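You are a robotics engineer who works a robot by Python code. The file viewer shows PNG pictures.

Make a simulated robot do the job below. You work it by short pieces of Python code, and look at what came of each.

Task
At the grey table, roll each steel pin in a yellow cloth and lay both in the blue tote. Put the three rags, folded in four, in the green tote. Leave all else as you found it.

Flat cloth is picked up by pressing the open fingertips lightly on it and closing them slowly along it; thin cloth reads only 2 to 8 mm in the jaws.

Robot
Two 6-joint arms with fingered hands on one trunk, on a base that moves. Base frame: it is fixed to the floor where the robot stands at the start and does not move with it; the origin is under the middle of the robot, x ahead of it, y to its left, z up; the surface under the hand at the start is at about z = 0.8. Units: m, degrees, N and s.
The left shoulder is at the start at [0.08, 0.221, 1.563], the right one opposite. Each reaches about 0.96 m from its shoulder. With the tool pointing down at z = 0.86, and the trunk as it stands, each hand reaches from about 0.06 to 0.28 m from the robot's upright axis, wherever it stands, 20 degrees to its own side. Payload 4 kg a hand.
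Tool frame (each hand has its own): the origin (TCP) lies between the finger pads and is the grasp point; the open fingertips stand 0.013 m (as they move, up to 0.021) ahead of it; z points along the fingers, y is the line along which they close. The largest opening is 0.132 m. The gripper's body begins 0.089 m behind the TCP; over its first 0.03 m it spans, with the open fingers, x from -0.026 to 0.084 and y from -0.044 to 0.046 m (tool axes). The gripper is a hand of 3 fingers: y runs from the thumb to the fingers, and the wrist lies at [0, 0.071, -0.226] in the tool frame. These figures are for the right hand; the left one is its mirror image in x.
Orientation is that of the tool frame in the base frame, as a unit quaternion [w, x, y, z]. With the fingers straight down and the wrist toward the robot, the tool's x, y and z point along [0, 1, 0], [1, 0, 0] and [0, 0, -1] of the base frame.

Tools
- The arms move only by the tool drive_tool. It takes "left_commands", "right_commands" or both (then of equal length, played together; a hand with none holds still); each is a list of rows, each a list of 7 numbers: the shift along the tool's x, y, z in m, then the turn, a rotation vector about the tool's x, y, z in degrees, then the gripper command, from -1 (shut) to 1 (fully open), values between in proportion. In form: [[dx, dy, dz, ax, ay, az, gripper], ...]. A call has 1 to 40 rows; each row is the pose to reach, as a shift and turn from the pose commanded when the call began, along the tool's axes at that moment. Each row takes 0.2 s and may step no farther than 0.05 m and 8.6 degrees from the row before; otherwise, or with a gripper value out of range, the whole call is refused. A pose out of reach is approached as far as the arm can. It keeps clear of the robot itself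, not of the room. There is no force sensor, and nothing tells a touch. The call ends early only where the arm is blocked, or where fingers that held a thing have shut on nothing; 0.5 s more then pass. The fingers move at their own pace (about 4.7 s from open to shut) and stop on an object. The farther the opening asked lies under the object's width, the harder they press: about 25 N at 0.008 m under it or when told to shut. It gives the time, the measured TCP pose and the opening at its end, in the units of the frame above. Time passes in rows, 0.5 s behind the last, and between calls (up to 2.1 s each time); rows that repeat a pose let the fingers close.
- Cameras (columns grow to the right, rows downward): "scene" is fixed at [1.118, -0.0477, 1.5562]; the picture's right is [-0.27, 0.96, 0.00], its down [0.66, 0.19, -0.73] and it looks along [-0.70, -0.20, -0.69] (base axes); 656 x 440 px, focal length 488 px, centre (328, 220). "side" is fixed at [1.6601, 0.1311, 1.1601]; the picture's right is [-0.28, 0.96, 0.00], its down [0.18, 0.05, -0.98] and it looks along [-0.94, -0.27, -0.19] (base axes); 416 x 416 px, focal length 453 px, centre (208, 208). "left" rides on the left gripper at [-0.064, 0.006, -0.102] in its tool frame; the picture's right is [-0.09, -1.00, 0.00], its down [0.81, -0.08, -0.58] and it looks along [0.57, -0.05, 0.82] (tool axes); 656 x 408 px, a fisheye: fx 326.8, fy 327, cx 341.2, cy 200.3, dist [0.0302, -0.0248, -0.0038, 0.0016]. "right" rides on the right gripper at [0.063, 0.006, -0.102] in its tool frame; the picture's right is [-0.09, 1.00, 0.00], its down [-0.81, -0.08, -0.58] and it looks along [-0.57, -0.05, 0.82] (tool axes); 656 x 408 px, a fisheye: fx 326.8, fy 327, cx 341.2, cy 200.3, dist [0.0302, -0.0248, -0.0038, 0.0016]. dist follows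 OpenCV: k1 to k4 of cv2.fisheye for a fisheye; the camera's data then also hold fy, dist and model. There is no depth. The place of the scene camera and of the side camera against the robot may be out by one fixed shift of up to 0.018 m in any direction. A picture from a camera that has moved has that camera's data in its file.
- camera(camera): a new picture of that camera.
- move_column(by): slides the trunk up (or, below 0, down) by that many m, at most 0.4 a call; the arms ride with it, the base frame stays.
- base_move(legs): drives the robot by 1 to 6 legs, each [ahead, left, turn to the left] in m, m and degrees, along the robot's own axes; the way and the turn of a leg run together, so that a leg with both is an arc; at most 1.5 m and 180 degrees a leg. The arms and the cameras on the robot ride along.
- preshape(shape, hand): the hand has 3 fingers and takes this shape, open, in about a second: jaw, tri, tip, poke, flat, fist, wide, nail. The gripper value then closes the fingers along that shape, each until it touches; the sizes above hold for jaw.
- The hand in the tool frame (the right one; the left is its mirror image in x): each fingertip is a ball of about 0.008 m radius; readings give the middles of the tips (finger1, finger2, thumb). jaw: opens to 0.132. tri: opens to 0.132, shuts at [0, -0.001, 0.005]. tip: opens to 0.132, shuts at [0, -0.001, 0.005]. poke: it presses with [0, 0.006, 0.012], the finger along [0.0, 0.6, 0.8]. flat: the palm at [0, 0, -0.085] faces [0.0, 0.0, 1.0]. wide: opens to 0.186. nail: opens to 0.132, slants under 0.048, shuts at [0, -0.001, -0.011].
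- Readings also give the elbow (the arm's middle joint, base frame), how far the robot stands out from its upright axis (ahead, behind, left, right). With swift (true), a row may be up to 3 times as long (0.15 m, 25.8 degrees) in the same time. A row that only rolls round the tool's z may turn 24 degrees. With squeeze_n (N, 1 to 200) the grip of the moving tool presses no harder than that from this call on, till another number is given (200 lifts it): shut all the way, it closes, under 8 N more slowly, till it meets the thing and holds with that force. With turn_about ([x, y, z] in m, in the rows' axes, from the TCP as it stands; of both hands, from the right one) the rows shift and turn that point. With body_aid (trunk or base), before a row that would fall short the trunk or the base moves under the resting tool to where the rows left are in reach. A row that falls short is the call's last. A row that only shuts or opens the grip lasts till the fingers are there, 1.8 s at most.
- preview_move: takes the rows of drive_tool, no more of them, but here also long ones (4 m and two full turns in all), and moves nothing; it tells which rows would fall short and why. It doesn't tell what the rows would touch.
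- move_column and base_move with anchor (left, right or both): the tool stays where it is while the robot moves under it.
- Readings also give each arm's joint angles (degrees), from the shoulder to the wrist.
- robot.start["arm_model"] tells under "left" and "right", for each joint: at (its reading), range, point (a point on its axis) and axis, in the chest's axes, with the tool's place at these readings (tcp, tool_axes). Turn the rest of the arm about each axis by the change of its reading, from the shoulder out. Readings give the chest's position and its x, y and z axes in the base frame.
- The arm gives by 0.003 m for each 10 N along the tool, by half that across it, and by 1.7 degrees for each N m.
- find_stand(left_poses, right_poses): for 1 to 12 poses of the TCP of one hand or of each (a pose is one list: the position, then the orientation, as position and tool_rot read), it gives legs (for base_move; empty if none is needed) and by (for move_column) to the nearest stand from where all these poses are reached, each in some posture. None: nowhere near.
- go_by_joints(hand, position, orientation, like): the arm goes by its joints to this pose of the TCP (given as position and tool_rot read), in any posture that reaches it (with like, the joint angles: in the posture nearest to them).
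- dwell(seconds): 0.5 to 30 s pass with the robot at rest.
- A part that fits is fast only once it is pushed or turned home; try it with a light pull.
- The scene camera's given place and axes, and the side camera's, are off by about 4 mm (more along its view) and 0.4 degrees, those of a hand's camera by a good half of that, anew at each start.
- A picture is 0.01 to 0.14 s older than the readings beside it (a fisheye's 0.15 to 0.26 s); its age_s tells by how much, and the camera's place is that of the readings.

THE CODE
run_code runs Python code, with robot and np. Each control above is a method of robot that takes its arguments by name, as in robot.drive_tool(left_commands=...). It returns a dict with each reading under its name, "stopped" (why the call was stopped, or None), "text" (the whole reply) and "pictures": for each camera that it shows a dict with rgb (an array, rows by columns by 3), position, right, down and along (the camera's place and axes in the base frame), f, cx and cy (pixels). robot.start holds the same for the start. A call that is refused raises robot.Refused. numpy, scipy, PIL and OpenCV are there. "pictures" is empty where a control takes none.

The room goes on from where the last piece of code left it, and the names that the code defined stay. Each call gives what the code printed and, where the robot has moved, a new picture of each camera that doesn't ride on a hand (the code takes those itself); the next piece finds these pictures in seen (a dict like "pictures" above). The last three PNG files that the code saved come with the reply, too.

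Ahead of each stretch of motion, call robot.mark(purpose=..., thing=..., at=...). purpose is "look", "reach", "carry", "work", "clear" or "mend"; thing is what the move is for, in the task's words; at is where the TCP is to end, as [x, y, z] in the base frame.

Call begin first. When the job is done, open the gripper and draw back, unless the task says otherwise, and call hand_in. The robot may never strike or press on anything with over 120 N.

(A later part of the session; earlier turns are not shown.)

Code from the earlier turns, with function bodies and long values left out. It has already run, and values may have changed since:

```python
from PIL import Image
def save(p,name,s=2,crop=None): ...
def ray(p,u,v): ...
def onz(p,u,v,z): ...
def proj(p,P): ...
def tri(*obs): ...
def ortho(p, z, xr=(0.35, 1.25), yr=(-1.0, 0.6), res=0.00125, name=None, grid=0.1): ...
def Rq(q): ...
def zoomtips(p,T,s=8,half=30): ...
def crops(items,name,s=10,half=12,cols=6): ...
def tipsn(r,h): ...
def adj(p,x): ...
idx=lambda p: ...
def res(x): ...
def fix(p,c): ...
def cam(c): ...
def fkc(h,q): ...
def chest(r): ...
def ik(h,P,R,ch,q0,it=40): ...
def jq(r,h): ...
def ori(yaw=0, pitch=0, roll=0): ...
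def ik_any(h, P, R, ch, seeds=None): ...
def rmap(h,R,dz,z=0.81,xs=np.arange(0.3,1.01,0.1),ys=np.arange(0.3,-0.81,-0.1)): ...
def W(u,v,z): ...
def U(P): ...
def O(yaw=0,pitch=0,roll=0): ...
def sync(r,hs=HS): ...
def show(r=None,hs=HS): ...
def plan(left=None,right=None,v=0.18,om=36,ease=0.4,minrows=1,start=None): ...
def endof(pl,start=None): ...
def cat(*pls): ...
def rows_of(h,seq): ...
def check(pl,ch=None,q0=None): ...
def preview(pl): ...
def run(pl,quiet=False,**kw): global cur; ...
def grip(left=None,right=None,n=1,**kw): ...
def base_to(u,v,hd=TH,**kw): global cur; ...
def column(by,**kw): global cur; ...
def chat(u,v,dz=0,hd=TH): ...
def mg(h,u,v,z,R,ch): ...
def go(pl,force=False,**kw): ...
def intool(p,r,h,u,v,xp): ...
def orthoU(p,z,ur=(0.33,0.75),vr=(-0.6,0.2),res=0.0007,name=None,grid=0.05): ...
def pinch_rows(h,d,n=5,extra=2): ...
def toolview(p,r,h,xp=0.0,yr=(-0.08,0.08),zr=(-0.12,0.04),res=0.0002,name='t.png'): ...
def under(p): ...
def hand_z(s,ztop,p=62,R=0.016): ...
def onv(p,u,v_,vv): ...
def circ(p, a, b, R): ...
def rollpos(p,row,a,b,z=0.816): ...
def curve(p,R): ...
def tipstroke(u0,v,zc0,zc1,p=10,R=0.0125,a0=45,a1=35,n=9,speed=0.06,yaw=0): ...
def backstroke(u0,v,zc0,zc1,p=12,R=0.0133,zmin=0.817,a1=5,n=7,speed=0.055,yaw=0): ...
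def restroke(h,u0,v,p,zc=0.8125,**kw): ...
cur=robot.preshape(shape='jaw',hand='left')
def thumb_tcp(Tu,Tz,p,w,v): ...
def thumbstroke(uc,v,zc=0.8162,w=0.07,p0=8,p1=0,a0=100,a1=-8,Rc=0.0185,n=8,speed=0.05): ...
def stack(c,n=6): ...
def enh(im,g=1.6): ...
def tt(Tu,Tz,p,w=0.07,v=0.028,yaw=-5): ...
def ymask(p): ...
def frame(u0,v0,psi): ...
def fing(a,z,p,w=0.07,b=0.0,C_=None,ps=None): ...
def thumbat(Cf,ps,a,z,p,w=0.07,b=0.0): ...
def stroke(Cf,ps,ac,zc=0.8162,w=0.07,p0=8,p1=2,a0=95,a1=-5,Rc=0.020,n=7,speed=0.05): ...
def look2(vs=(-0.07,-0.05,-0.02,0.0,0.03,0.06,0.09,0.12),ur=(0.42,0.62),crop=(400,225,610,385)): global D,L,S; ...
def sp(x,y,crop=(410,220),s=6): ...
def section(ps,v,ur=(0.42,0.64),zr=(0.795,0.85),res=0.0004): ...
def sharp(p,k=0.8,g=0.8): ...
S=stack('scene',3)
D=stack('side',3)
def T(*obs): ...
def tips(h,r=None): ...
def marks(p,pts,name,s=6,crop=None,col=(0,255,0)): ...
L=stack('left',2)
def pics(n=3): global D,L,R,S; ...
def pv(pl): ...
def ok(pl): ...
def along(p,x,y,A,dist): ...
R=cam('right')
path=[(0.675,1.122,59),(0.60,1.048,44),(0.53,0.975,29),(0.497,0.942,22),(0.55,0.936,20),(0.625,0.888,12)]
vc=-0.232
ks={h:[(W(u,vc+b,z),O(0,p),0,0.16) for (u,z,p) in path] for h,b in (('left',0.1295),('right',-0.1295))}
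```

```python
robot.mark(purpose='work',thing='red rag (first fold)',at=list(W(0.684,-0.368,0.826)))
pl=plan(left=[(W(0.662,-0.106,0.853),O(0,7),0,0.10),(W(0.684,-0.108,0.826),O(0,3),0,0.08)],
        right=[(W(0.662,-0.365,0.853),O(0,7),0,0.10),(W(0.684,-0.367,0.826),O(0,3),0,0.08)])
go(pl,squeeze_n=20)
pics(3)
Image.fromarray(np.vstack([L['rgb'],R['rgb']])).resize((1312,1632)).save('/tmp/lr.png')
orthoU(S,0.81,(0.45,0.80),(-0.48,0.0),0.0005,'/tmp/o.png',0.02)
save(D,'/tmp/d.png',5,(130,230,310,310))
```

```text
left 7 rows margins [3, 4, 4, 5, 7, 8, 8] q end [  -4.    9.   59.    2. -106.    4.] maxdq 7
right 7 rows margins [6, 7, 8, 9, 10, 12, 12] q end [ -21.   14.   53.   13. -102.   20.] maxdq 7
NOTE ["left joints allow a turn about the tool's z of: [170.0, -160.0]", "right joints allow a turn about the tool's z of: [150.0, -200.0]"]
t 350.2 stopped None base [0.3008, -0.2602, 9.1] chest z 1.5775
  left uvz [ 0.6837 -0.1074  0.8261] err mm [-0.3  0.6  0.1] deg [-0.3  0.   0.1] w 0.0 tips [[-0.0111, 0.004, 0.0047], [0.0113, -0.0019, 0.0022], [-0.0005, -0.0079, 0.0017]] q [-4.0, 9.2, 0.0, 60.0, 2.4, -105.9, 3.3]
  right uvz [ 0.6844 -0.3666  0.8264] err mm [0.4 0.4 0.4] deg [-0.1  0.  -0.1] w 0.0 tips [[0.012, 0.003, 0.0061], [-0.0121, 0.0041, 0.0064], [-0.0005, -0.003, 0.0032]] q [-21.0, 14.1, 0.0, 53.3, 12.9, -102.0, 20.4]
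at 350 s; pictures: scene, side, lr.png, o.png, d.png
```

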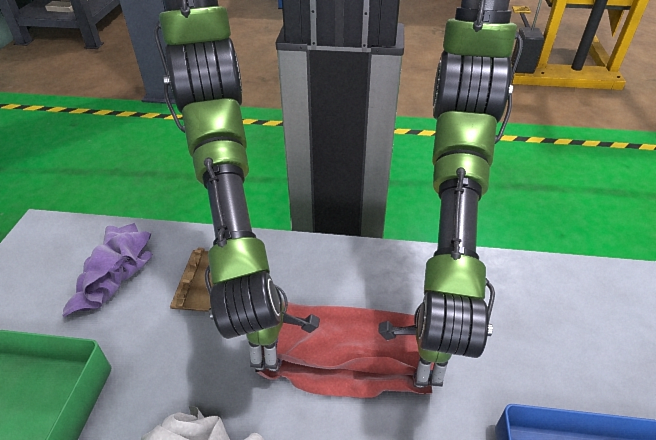

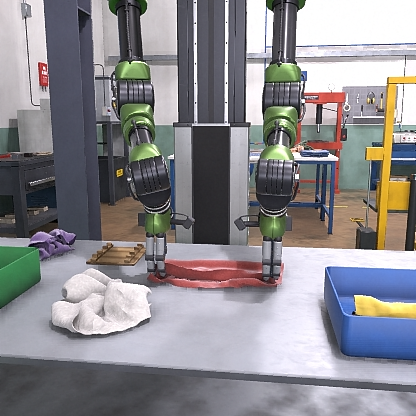

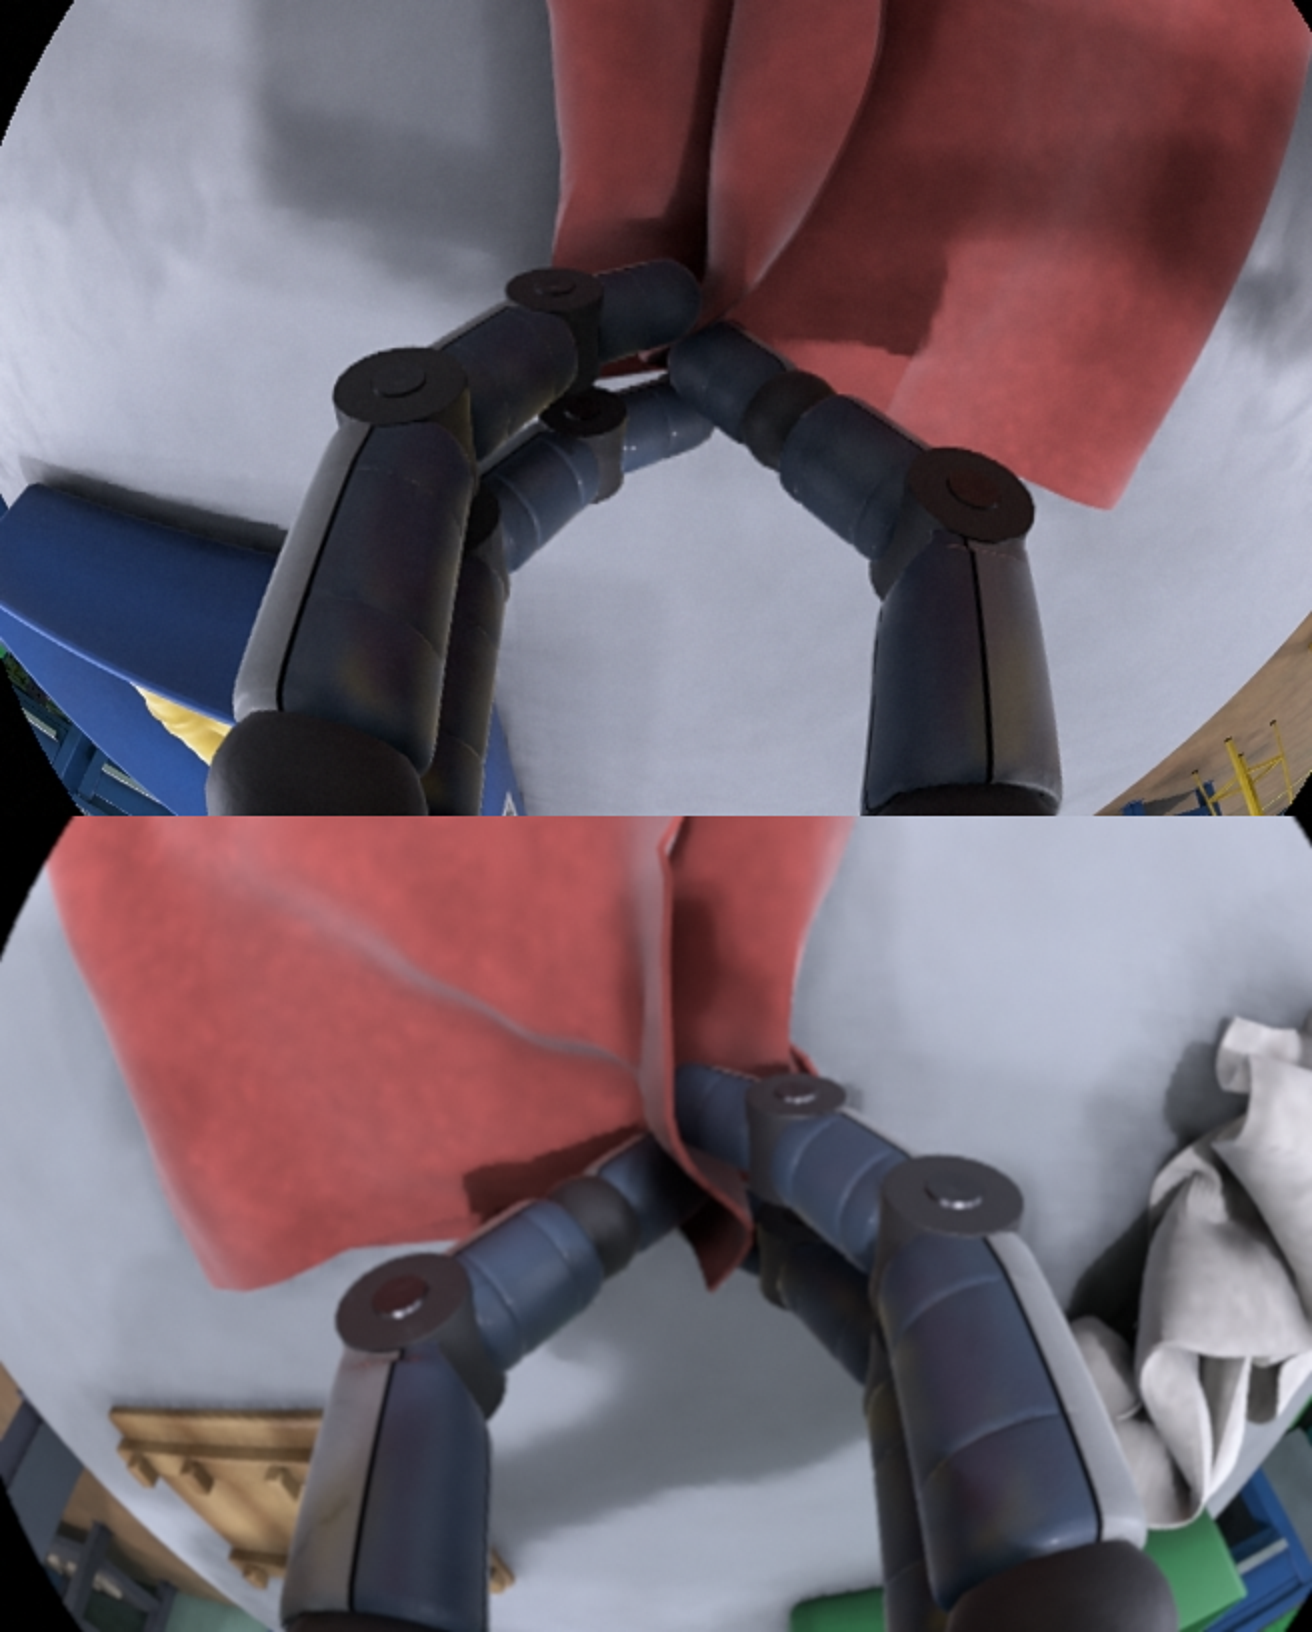

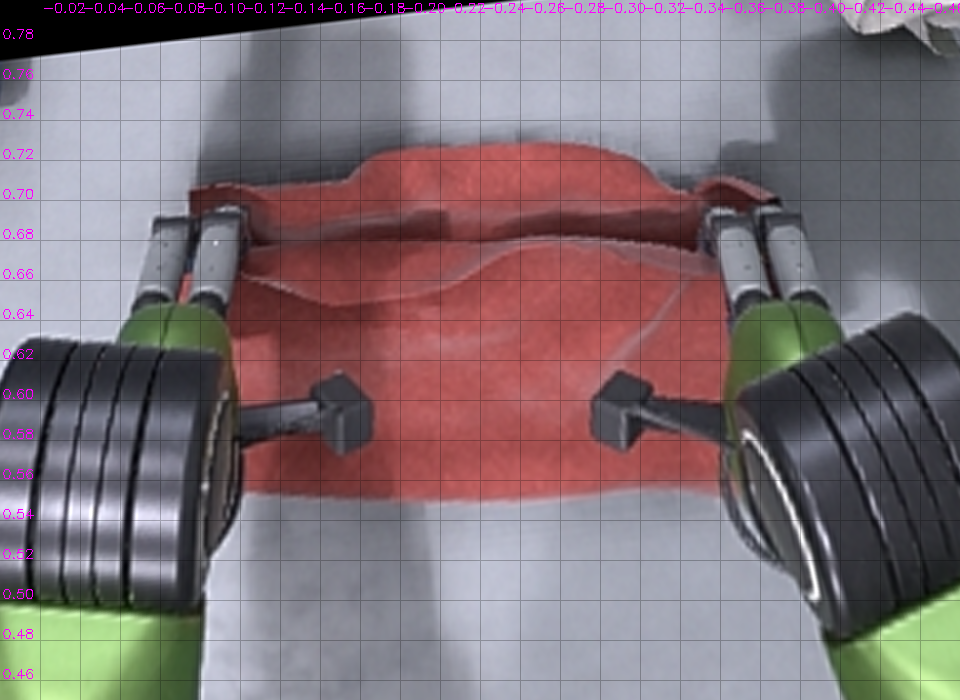

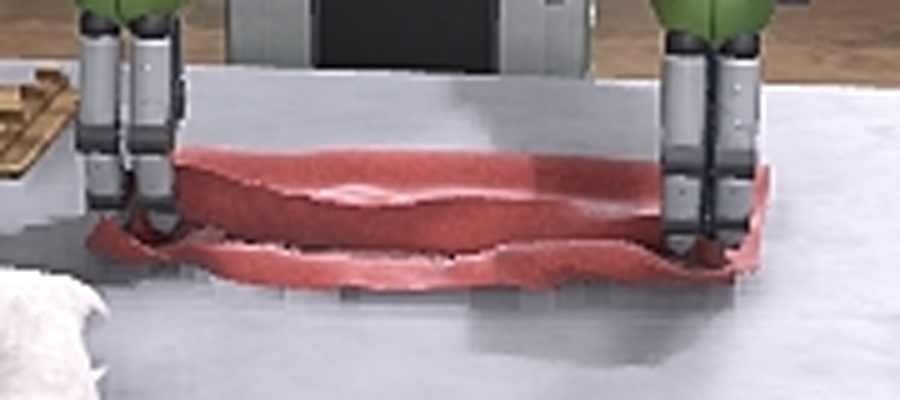

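```python
robot.mark(purpose='work',thing='red rag (first fold)',at=list(W(0.735,-0.367,0.822)))
rows={}
for h,v in (('left',-0.108),('right',-0.367)):
    k=[(0.690,0.824,3,0.0),(0.695,0.8225,2.5,0.0),(0.698,0.822,2,0.028),(0.703,0.822,2,0.028),(0.709,0.822,2,0.028),(0.716,0.822,2,0.028),(0.726,0.822,2,0.028),(0.737,0.823,2,0.028),(0.745,0.828,3,0.028),(0.748,0.842,6,0.028),(0.745,0.865,10,0.028),(0.738,0.885,14,0.028),(0.735,0.893,15,0.028)]
    rows[h]=[(W(u,v,z),O(0,p),w) for u,z,p,w in k]
go(rows)
pics(3)
Image.fromarray(np.vstack([L['rgb'],R['rgb']])).resize((1312,1632)).save('/tmp/lr.png')
orthoU(S,0.81,(0.45,0.80),(-0.48,0.0),0.0005,'/tmp/o.png',0.02)
save(D,'/tmp/d.png',5,(130,230,310,310))
```

```text
left 13 rows margins [9, 10, 10, 10, 11, 11, 13, 14, 14, 11, 8, 7, 6] q end [  -4.    5.   78.    2. -108.    4.] maxdq 13
right 13 rows margins [13, 14, 14, 15, 15, 16, 18, 20, 20, 16, 11, 10, 9] q end [ -21.    9.   73.    9. -106.   22.] maxdq 15
NOTE ["left joints allow a turn about the tool's z of: [170.0, -160.0]", "right joints allow a turn about the tool's z of: [140.0, -200.0]"]
t 353.6 stopped None base [0.3008, -0.2602, 9.1] chest z 1.5775
  left uvz [ 0.7352 -0.1076  0.8925] err mm [ 0.2  0.4 -0.5] deg [-0.  0.  0.] w 0.0288 tips [[-0.0118, 0.0218, 0.005], [0.0121, 0.0226, 0.0043], [-0.0005, -0.025, 0.0033]] q [-4.2, 4.9, 0.0, 78.4, 1.7, -108.1, 3.9]
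  right uvz [ 0.7356 -0.3666  0.8929] err mm [ 0.6  0.4 -0.1] deg [ 0.2 -0.  -0.1] w 0.0281 tips [[0.0122, 0.0223, 0.0057], [-0.0123, 0.0218, 0.0045], [0.0005, -0.023, 0.0044]] q [-20.8, 9.0, 0.0, 73.4, 9.3, -105.5, 22.1]
at 354 s; pictures: scene, side, lr.png, o.png, d.png
```

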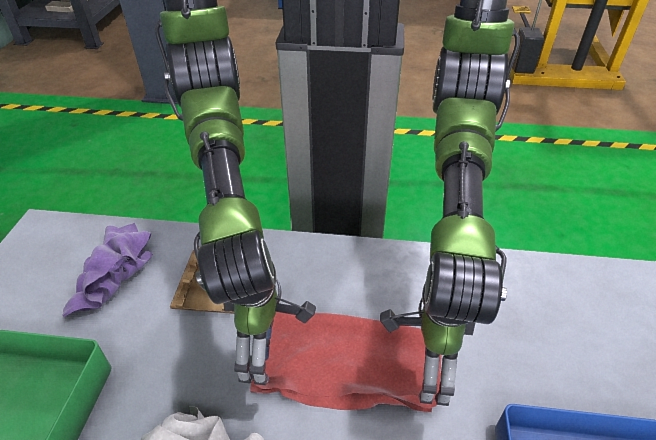

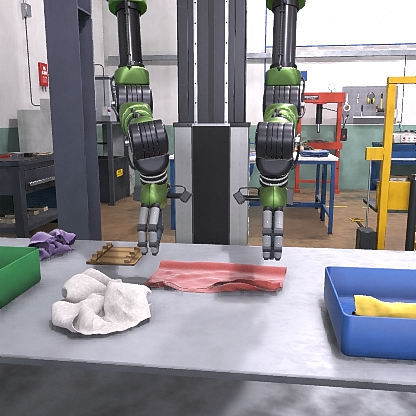

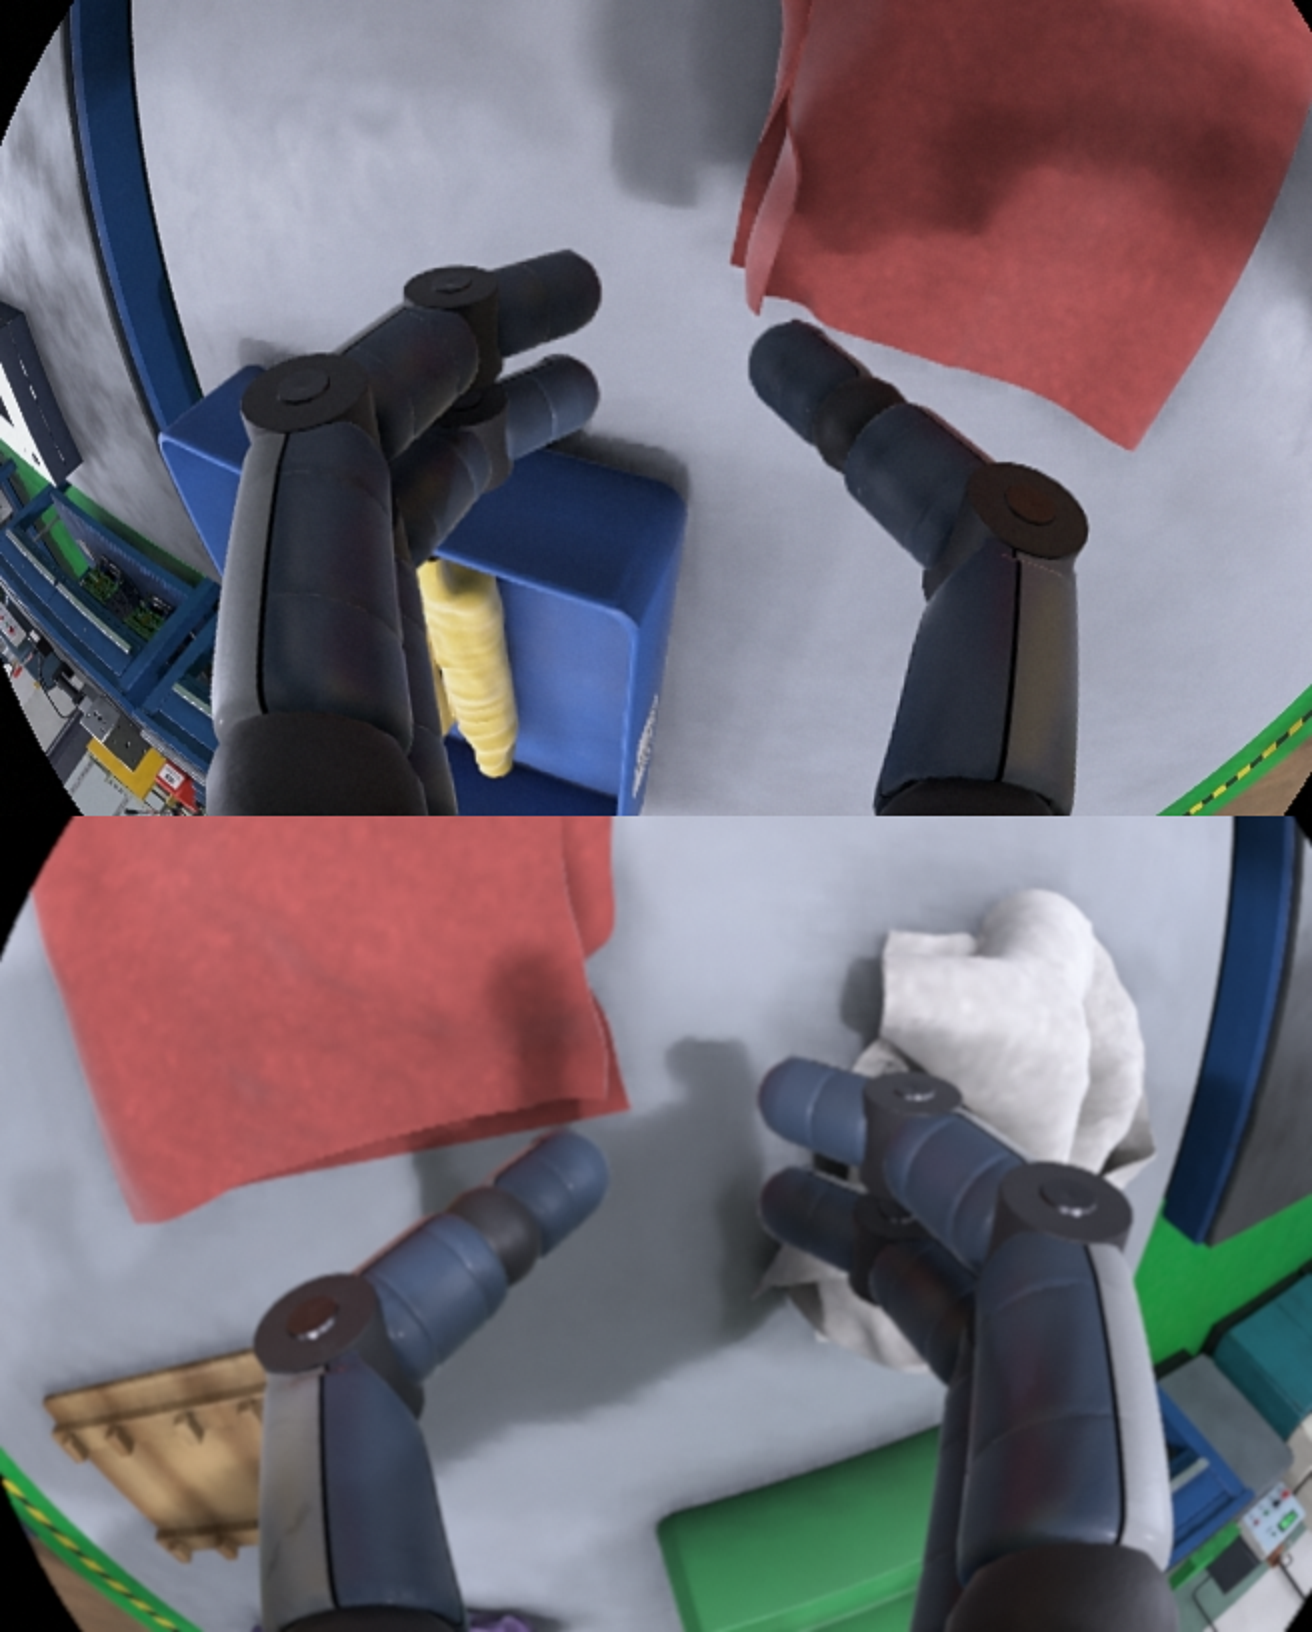

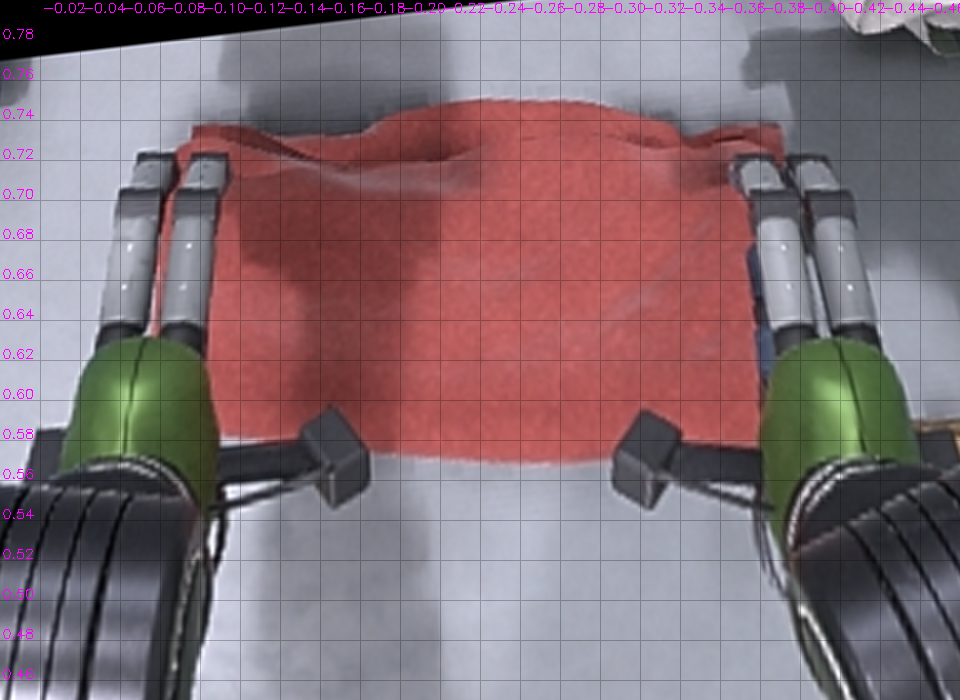

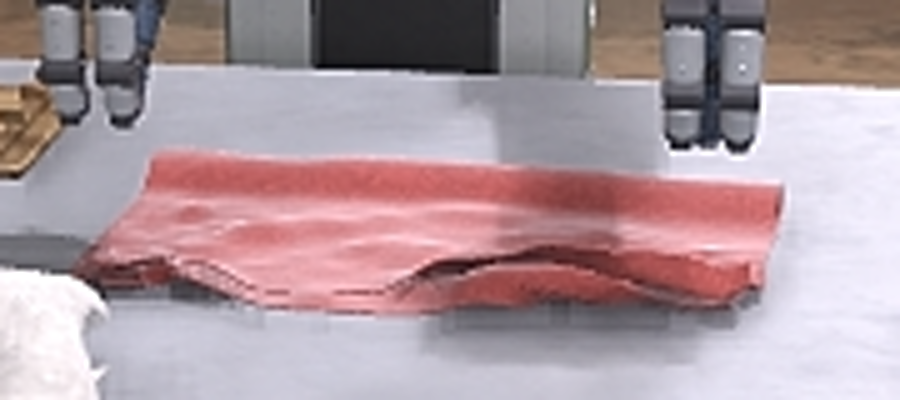

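```python
T((L,380,156),(D,280.4,282.4));T((L,366,132.5),(D,282,288));T((L,566,225),(D,286.6,267.2));T((R,72,202),(D,160.6,260.4));T((R,314.5,146),(D,145,284.4))
for p,nm,pts in ((L,'L',[(385,149),(410,160),(450,175),(500,188),(530,200)]),(R,'R',[(290,141),(250,150),(200,163),(150,177),(110,186),(250,155),(200,168)])):
    print(nm,[U(onz(p,a,b,0.81)).round(3)[:2].tolist() for a,b in pts])
ch=chest(cur)
for h in ('left','right'):
  for yaw in (90,-90):
    print(h,yaw,[[mg(h,0.655,v,z,O(yaw),ch) for v,z in ((-0.10,0.815),(-0.13,0.87),(-0.18,0.91),(-0.24,0.93),(-0.30,0.91),(-0.37,0.85),(-0.38,0.82))]])
```

```text
[ 0.7261 -0.0885  0.8246] [0.001 0.001]
[ 0.7373 -0.0905  0.814 ] [0.0066 0.0066]
[ 0.5957 -0.0693  0.817 ] [0.0005 0.0005]
[ 0.5704 -0.3857  0.8122] [0.0024 0.0024]
[ 0.7393 -0.3855  0.8113] [0.002 0.002]
L [[0.725, -0.088], [0.709, -0.084], [0.682, -0.08], [0.649, -0.08], [0.626, -0.077]]
R [[0.725, -0.382], [0.701, -0.382], [0.669, -0.382], [0.634, -0.383], [0.604, -0.381], [0.7, -0.385], [0.668, -0.386]]
left 90 [[35, 31, 31, 35, 44, 59, 57]]
left -90 [[31, 20, 11, 4, 4, 17, None]]
right 90 [[None, None, 6, 1, 4, 16, 22]]
right -90 [[25, 54, 52, 47, 44, 45, 48]]
at 354 s; pictures: none, as the robot has not moved
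```

```python
for bv in (-0.303,-0.45,-0.56,-0.66):
  for dz in (0.015,-0.05,-0.1):
    ch=chat(0.257,bv,dz)
    for h,yaw in (('right',-90),('right',90),('left',90)):
        print(bv,dz,h,yaw,[[mg(h,u,v,z,O(yaw),ch) for v,z in ((-0.66,1.05),(-0.94,1.05),(-0.94,0.96),(-0.67,0.96),(-0.81,0.83))] for u in (0.81,0.86)])
```

```text
-0.303 0.015 right -90 [[0, None, None, 12, None], [5, None, None, 18, None]]
-0.303 0.015 right 90 [[18, 43, 35, 31, None], [21, 41, None, 34, None]]
-0.303 0.015 left 90 [[None, None, None, None, None], [None, None, None, None, None]]
-0.303 -0.05 right -90 [[-6, 4, None, 3, None], [-2, None, None, 8, None]]
-0.303 -0.05 right 90 [[11, 35, 47, 22, 43], [13, 38, 33, 25, None]]
-0.303 -0.05 left 90 [[None, None, None, None, None], [None, None, None, None, None]]
-0.303 -0.1 right -90 [[-12, -6, None, -2, 20], [-7, None, None, 1, None]]
-0.303 -0.1 right 90 [[5, 29, 40, 16, 45], [8, 32, 44, 18, 40]]
-0.303 -0.1 left 90 [[21, None, None, None, None], [None, None, None, None, None]]
-0.45 0.015 right -90 [[9, -1, 14, 19, None], [12, 6, None, 23, None]]
-0.45 0.015 right 90 [[7, 29, 42, 19, 33], [11, 32, 45, 23, None]]
-0.45 0.015 left 90 [[45, None, None, 23, None], [36, None, None, None, None]]
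-0.45 -0.05 right -90 [[1, -9, 2, 11, 23], [4, -3, 10, 14, None]]
-0.45 -0.05 right 90 [[0, 21, 33, 11, 40], [3, 24, 35, 14, 40]]
-0.45 -0.05 left 90 [[36, None, None, 47, None], [40, None, None, 20, None]]
-0.45 -0.1 right -90 [[-3, -14, -4, 5, 14], [0, -8, 2, 8, 21]]
-0.45 -0.1 right 90 [[-5, 15, 26, 5, 32], [-1, 18, 29, 8, 35]]
-0.45 -0.1 left 90 [[30, None, None, 43, None], [34, None, None, 40, None]]
-0.56 0.015 right -90 [[17, 0, 12, 28, 30], [19, 4, 18, 30, None]]
-0.56 0.015 right 90 [[1, 20, 32, 13, 35], [5, 23, 35, 18, None]]
-0.56 0.015 left 90 [[34, None, None, 48, None], [37, None, None, 36, None]]
-0.56 -0.05 right -90 [[9, -7, 2, 19, 27], [12, -2, 8, 22, 33]]
-0.56 -0.05 right 90 [[-6, 12, 23, 4, 31], [-1, 15, 26, 9, 36]]
-0.56 -0.05 left 90 [[26, None, None, 38, None], [28, None, None, 41, None]]
-0.56 -0.1 right -90 [[4, -12, -3, 13, 19], [6, -8, 1, 16, 24]]
-0.56 -0.1 right 90 [[-11, 7, 17, -1, 23], [-6, 9, 20, 3, 27]]
-0.56 -0.1 left 90 [[20, None, None, 32, None], [22, None, None, 34, None]]
-0.66 0.015 right -90 [[25, 4, 15, 36, 36], [27, 8, 20, 39, None]]
-0.66 0.015 right 90 [[-1, 12, 24, 11, 23], [4, 15, 27, 20, None]]
-0.66 0.015 left 90 [[25, 33, None, 38, None], [27, None, None, 41, None]]
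-0.66 -0.05 right -90 [[17, -2, 7, 27, 34], [19, 0, 11, 30, 38]]
-0.66 -0.05 right 90 [[-9, 5, 15, 1, 25], [-3, 8, 18, 8, 32]]
-0.66 -0.05 left 90 [[17, 43, 22, 29, 10], [20, 23, None, 32, None]]
-0.66 -0.1 right -90 [[11, -8, 1, 21, 26], [14, -4, 5, 23, 30]]
-0.66 -0.1 right 90 [[-14, 0, 9, -4, 17], [-9, 2, 12, 1, 22]]
-0.66 -0.1 left 90 [[11, 38, 40, 23, 43], [14, 37, None, 25, None]]
at 354 s; pictures: none, as the robot has not moved
```

```python
robot.mark(purpose='reach',thing='red rag (left end, second fold)',at=list(W(0.665,-0.10,0.836)))
pl=plan(left=[(W(0.685,-0.10,0.872),O(55,5),0.03),(W(0.665,-0.10,0.838),O(90,0),0.03)],
        right=[(W(0.68,-0.52,0.925),O(55,8),0.04),(W(0.655,-0.60,0.925),O(90,0),0.04)],om=38)
go(pl)
pics(3)
Image.fromarray(np.vstack([L['rgb'],R['rgb']])).resize((1312,1632)).save('/tmp/lr.png')
a=orthoU(S,0.806,(0.53,0.80),(-0.44,-0.02),0.0005,None,0.02);b=orthoU(L,0.806,(0.53,0.80),(-0.44,-0.02),0.0005,None,0.02)
Image.fromarray(np.vstack([a,b])).save('/tmp/o.png')
save(D,'/tmp/d.png',5,(130,230,310,310))
```

```text
left 15 rows margins [6, 5, 5, 5, 6, 7, 9, 11, 13, 16, 20, 24, 28, 31, 32] q end [  8.  -4.  77.  40. -83.  72.] maxdq 6
right 15 rows margins [8, 5, 2, 1, 0, 0, 1, 3, 5, 9, 13, 17, 22, 26, 27] q end [  2. -10.  98. -40. -88. -90.] maxdq 10
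NOTE ["left joints allow a turn about the tool's z of: [270.0, -80.0]", "right joints allow a turn about the tool's z of: [50.0, -70.0]"]
t 357.2 stopped None base [0.3008, -0.2602, 9.1] chest z 1.5775
  left uvz [ 0.6649 -0.0996  0.8375] err mm [-0.1  0.4 -0.5] deg [0.  0.1 0.1] w 0.0295 tips [[-0.0124, 0.0232, 0.0051], [0.0125, 0.0224, 0.0041], [-0.0005, -0.025, 0.0033]] q [8.7, -3.6, 0.0, 76.4, 39.8, -82.7, 72.0]
  right uvz [ 0.6552 -0.5996  0.9253] err mm [0.2 0.4 0.3] deg [ 0.1 -0.1  0.1] w 0.04 tips [[0.0127, 0.0282, 0.006], [-0.0124, 0.0274, 0.0051], [-0.0002, -0.0294, 0.0044]] q [1.5, -10.3, 0.0, 98.2, -40.0, -87.5, -89.4]
at 357 s; pictures: scene, side, lr.png, o.png, d.png
```

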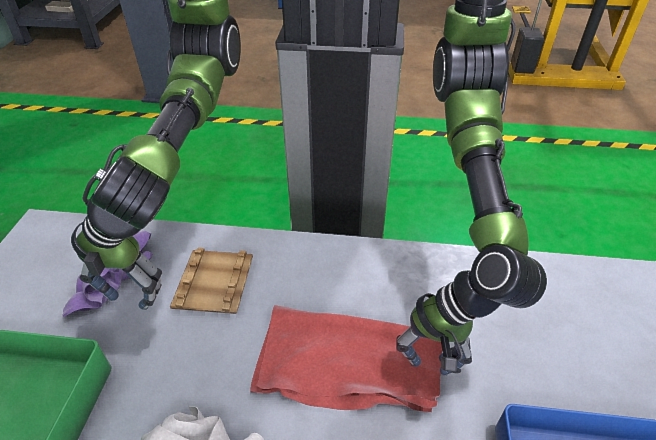

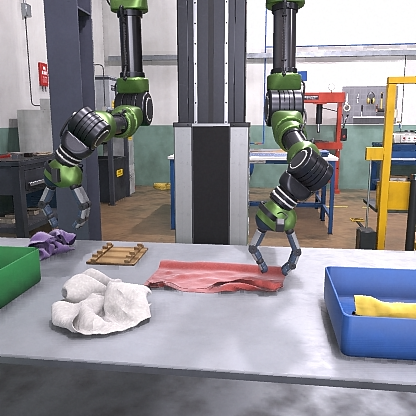

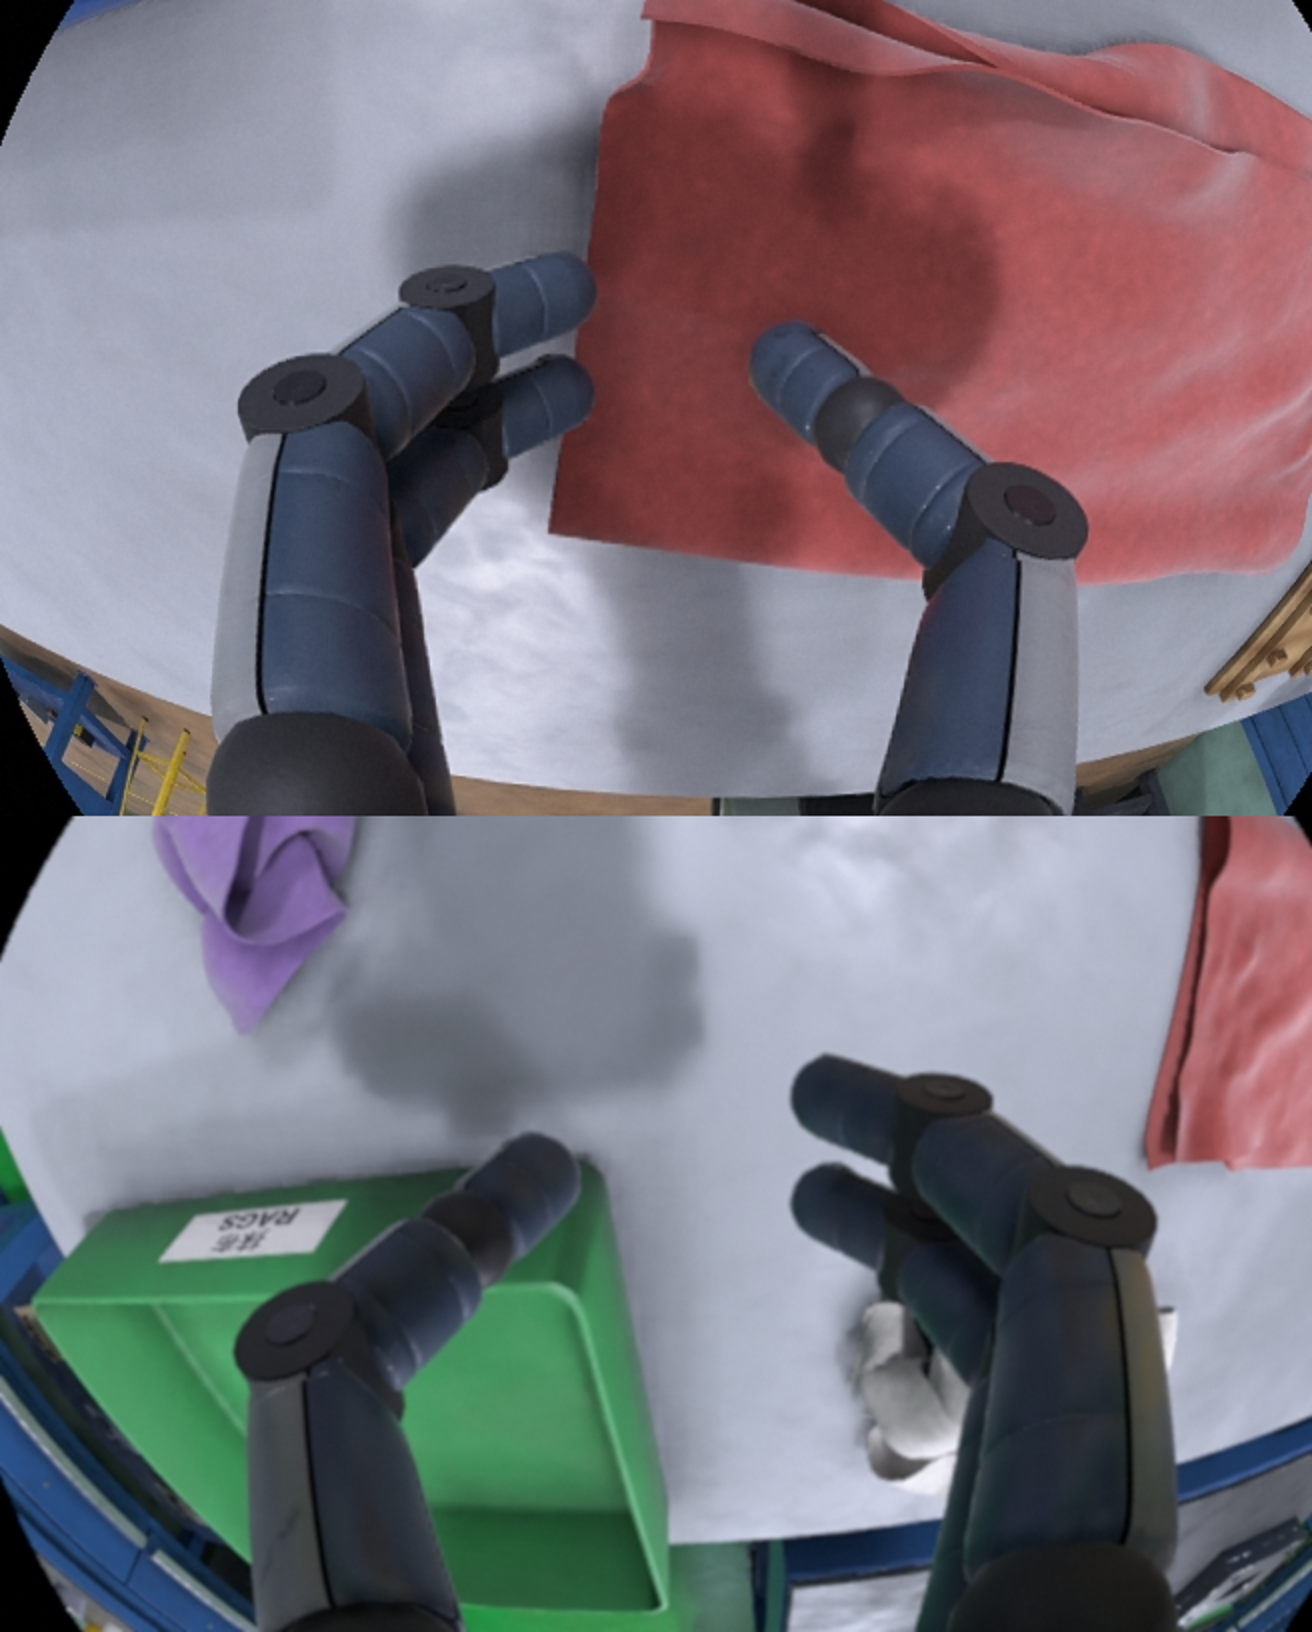

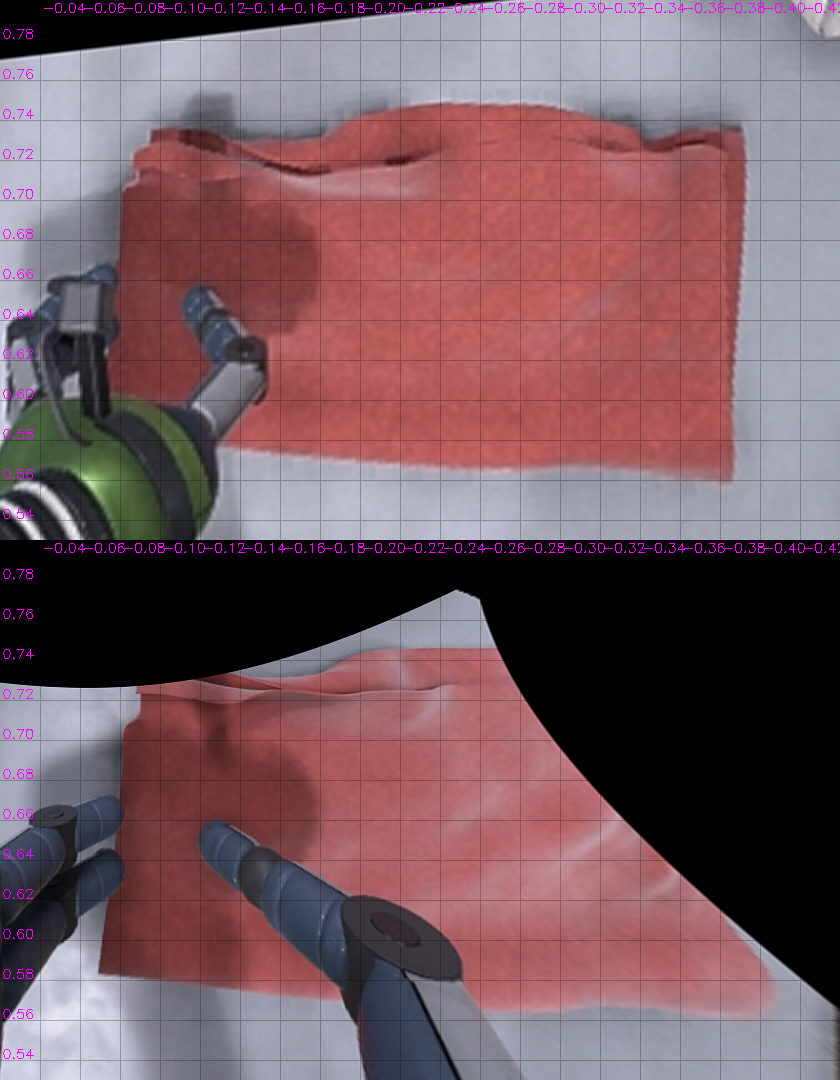

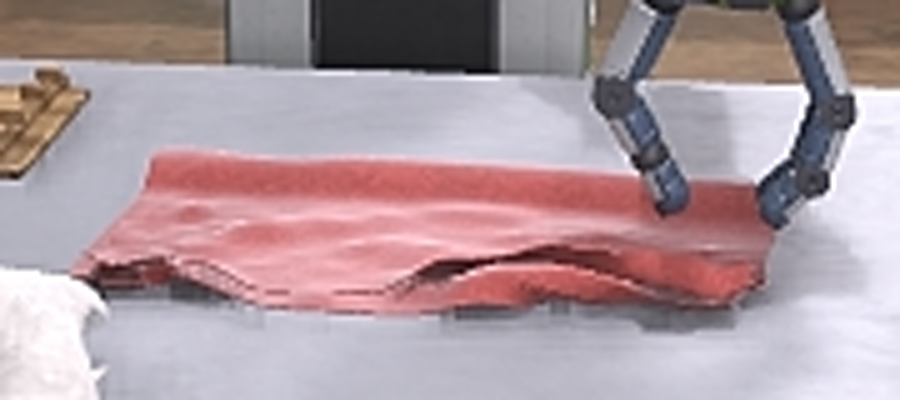

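```python
robot.mark(purpose='reach',thing='red rag (left end, second fold)',at=list(W(0.663,-0.104,0.814)))
pl=plan(left=[(W(0.663,-0.104,0.814),O(90,0),0.03,0.06)])
go(pl,quiet=True)
robot.mark(purpose='work',thing='red rag (second fold)',at=list(W(0.663,-0.135,0.86)))
run({'left':pinch_rows('left',W(0,-0.015,0),5,2)},squeeze_n=20)
pics(2);L0=L
pl=plan(left=[(W(0.663,-0.123,0.835),O(90,0),0,0.06),(W(0.662,-0.137,0.862),O(90,0),0,0.08)])
go(pl)
pics(3)
Image.fromarray(np.vstack([L0['rgb'],L['rgb']])).resize((1312,1632)).save('/tmp/lr.png')
save(S,'/tmp/s.png',4,(230,250,500,430))
save(D,'/tmp/d.png',5,(130,210,310,310))
```

```text
left 5 rows margins [32, 33, 34, 35, 36] q end [  8.  -2.  71.  40. -79.  70.] maxdq 2
NOTE ["left joints allow a turn about the tool's z of: [260.0, -80.0]"]
NOTE ["left joints allow a turn about the tool's z of: [270.0, -70.0]"]
t 360.5 stopped None base [0.3008, -0.2602, 9.1] chest z 1.5776
  left uvz [ 0.6641 -0.1185  0.8172] err mm [1.1 0.5 3.2] deg [-0.  -0.2  0.1] w 0.0 tips [[-0.0131, 0.0085, 0.0063], [0.012, 0.0105, 0.0049], [-0.0002, -0.0075, 0.0037]] q [5.5, -2.6, 0.0, 71.6, 40.9, -77.6, 71.6]
left 6 rows margins [37, 36, 35, 33, 33, 33] q end [  2.  -6.  83.  40. -82.  80.] maxdq 3
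NOTE ["left joints allow a turn about the tool's z of: [90.0, -70.0]"]
t 362.4 stopped None base [0.3008, -0.2602, 9.1] chest z 1.5775
  left uvz [ 0.6614 -0.1363  0.8617] err mm [-0.6  0.7 -0.3] deg [0.1 0.1 0.1] w 0.0 tips [[-0.0115, 0.0074, 0.0045], [0.0118, 0.0084, 0.0048], [-0.0001, -0.0042, 0.0028]] q [2.3, -6.1, 0.0, 83.4, 40.4, -82.0, 79.6]
at 362 s; pictures: scene, side, lr.png, s.png, d.png
```

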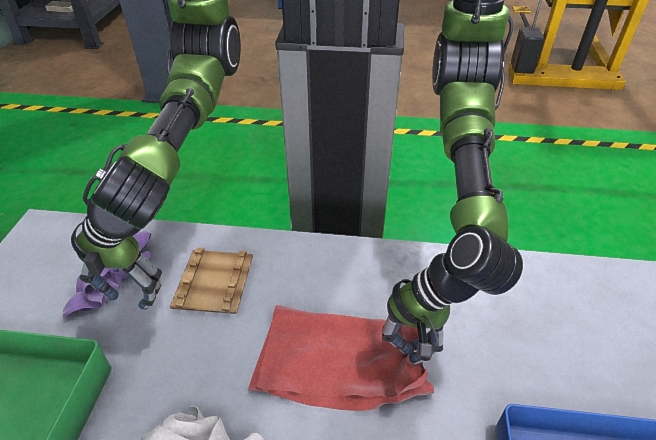

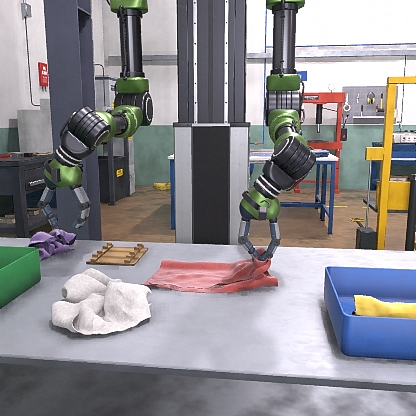

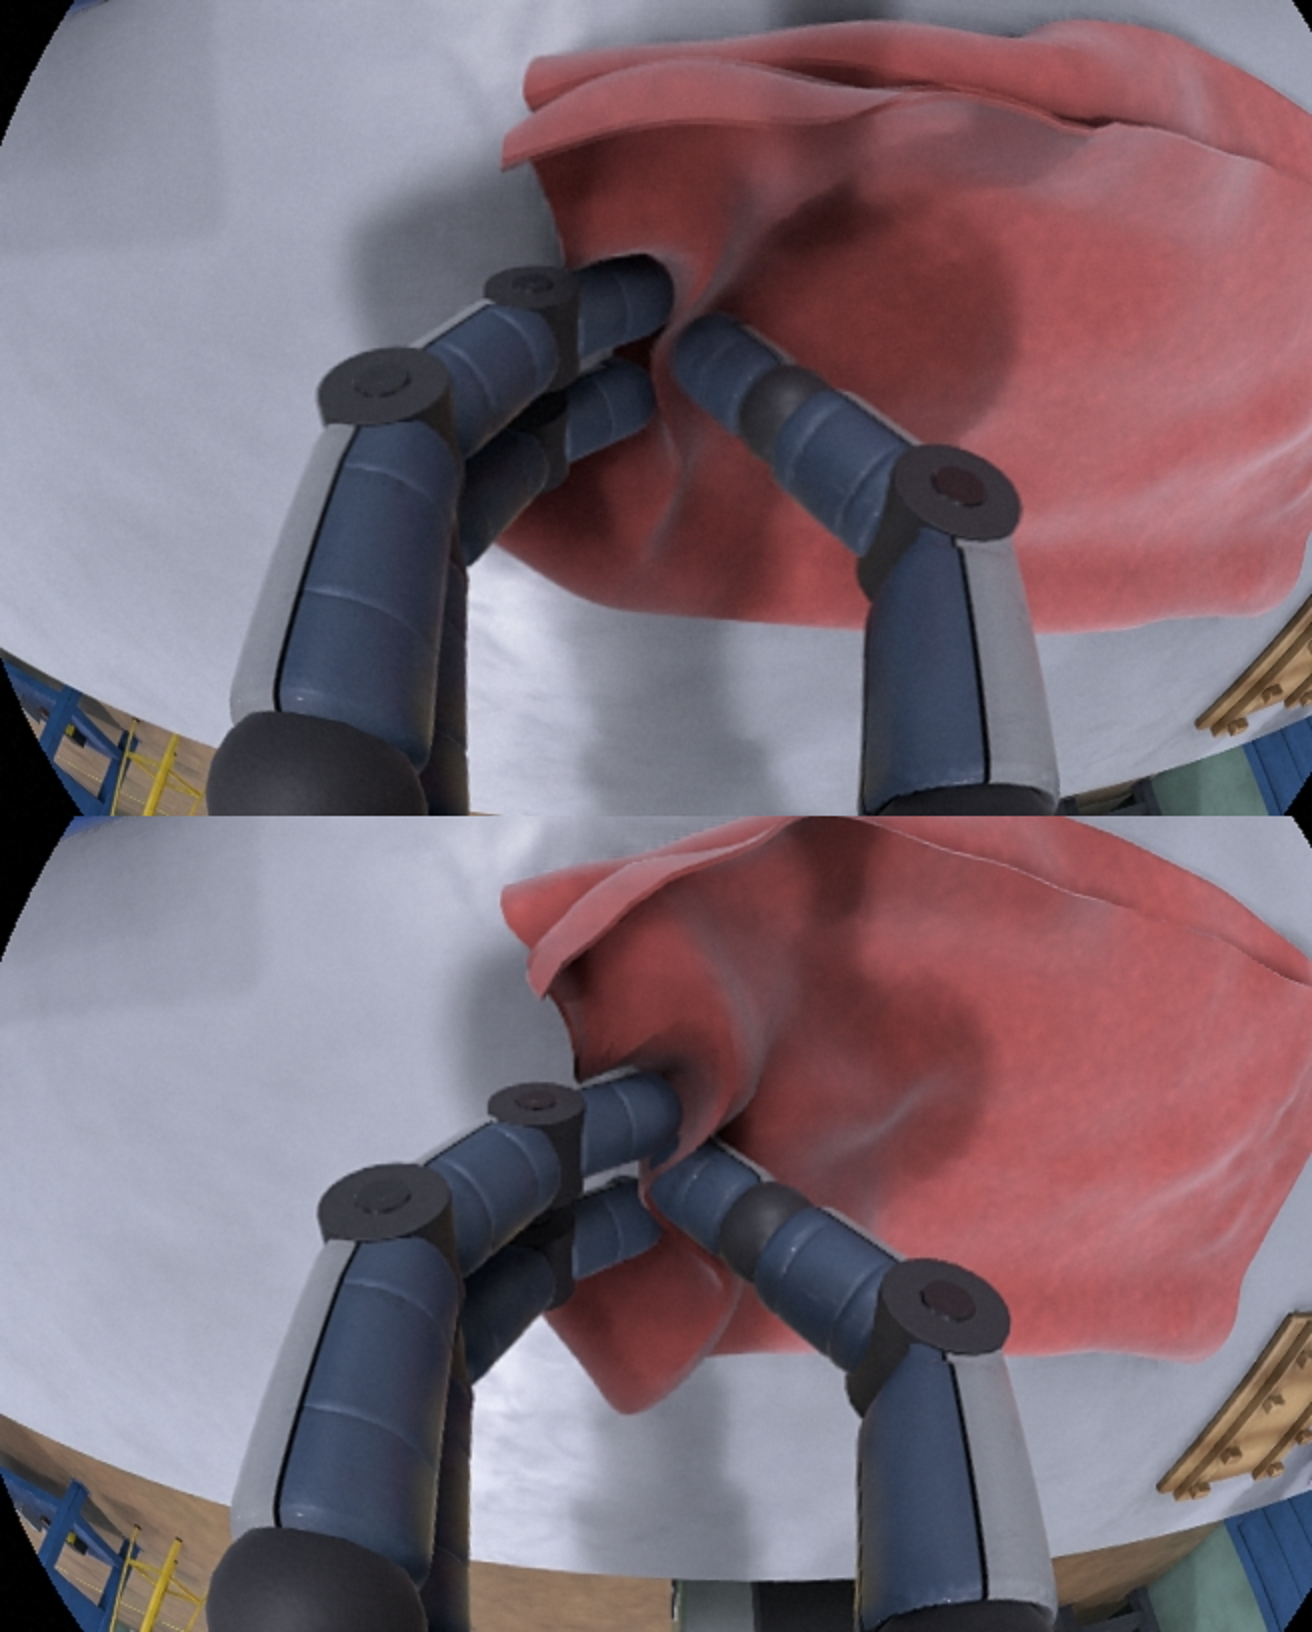

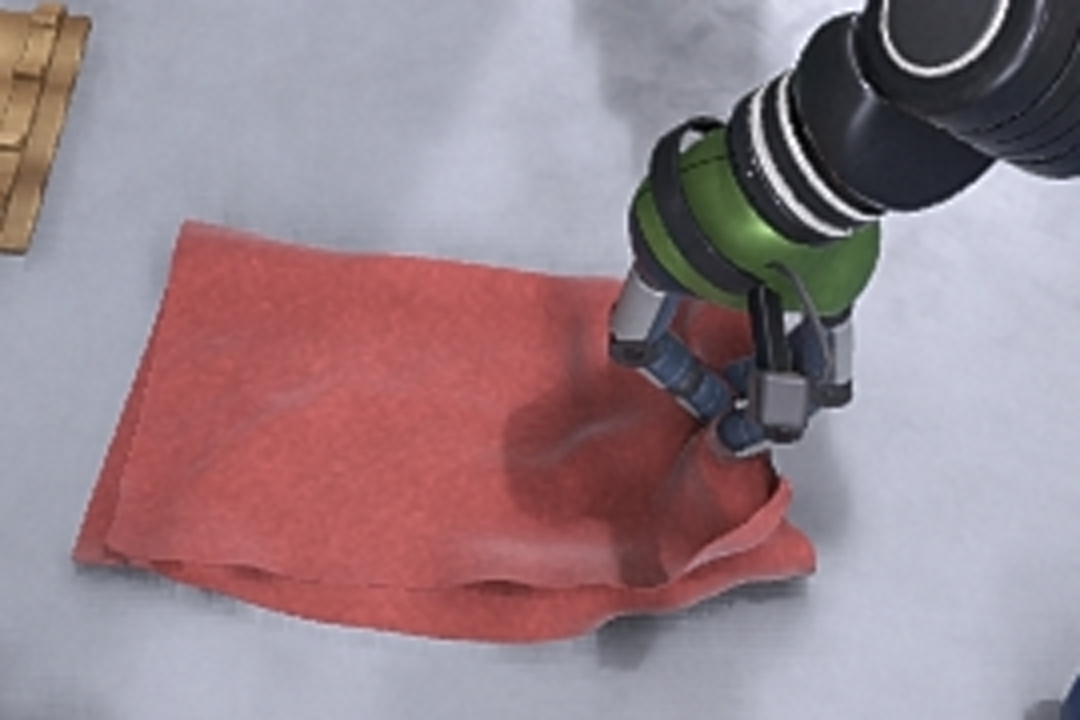

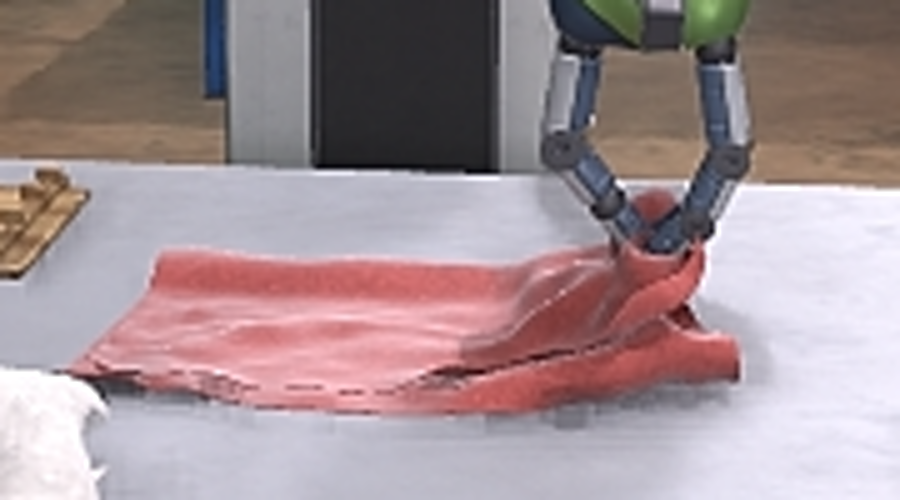

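```python
L=stack('left',8);D=stack('side',10);R=stack('right',6)
def gam(p,g=0.6): return (255*(p['rgb']/255.)**g).astype(np.uint8)
save(gam(L),'/tmp/l.png',5,(220,10,420,240))
save(gam(D,0.8),'/tmp/d.png',12,(230,235,300,300))
save(gam(R,0.9),'/tmp/r.png',4,(456,0,656,240))
```

```text
at 362 s; pictures: l.png, d.png, r.png
```

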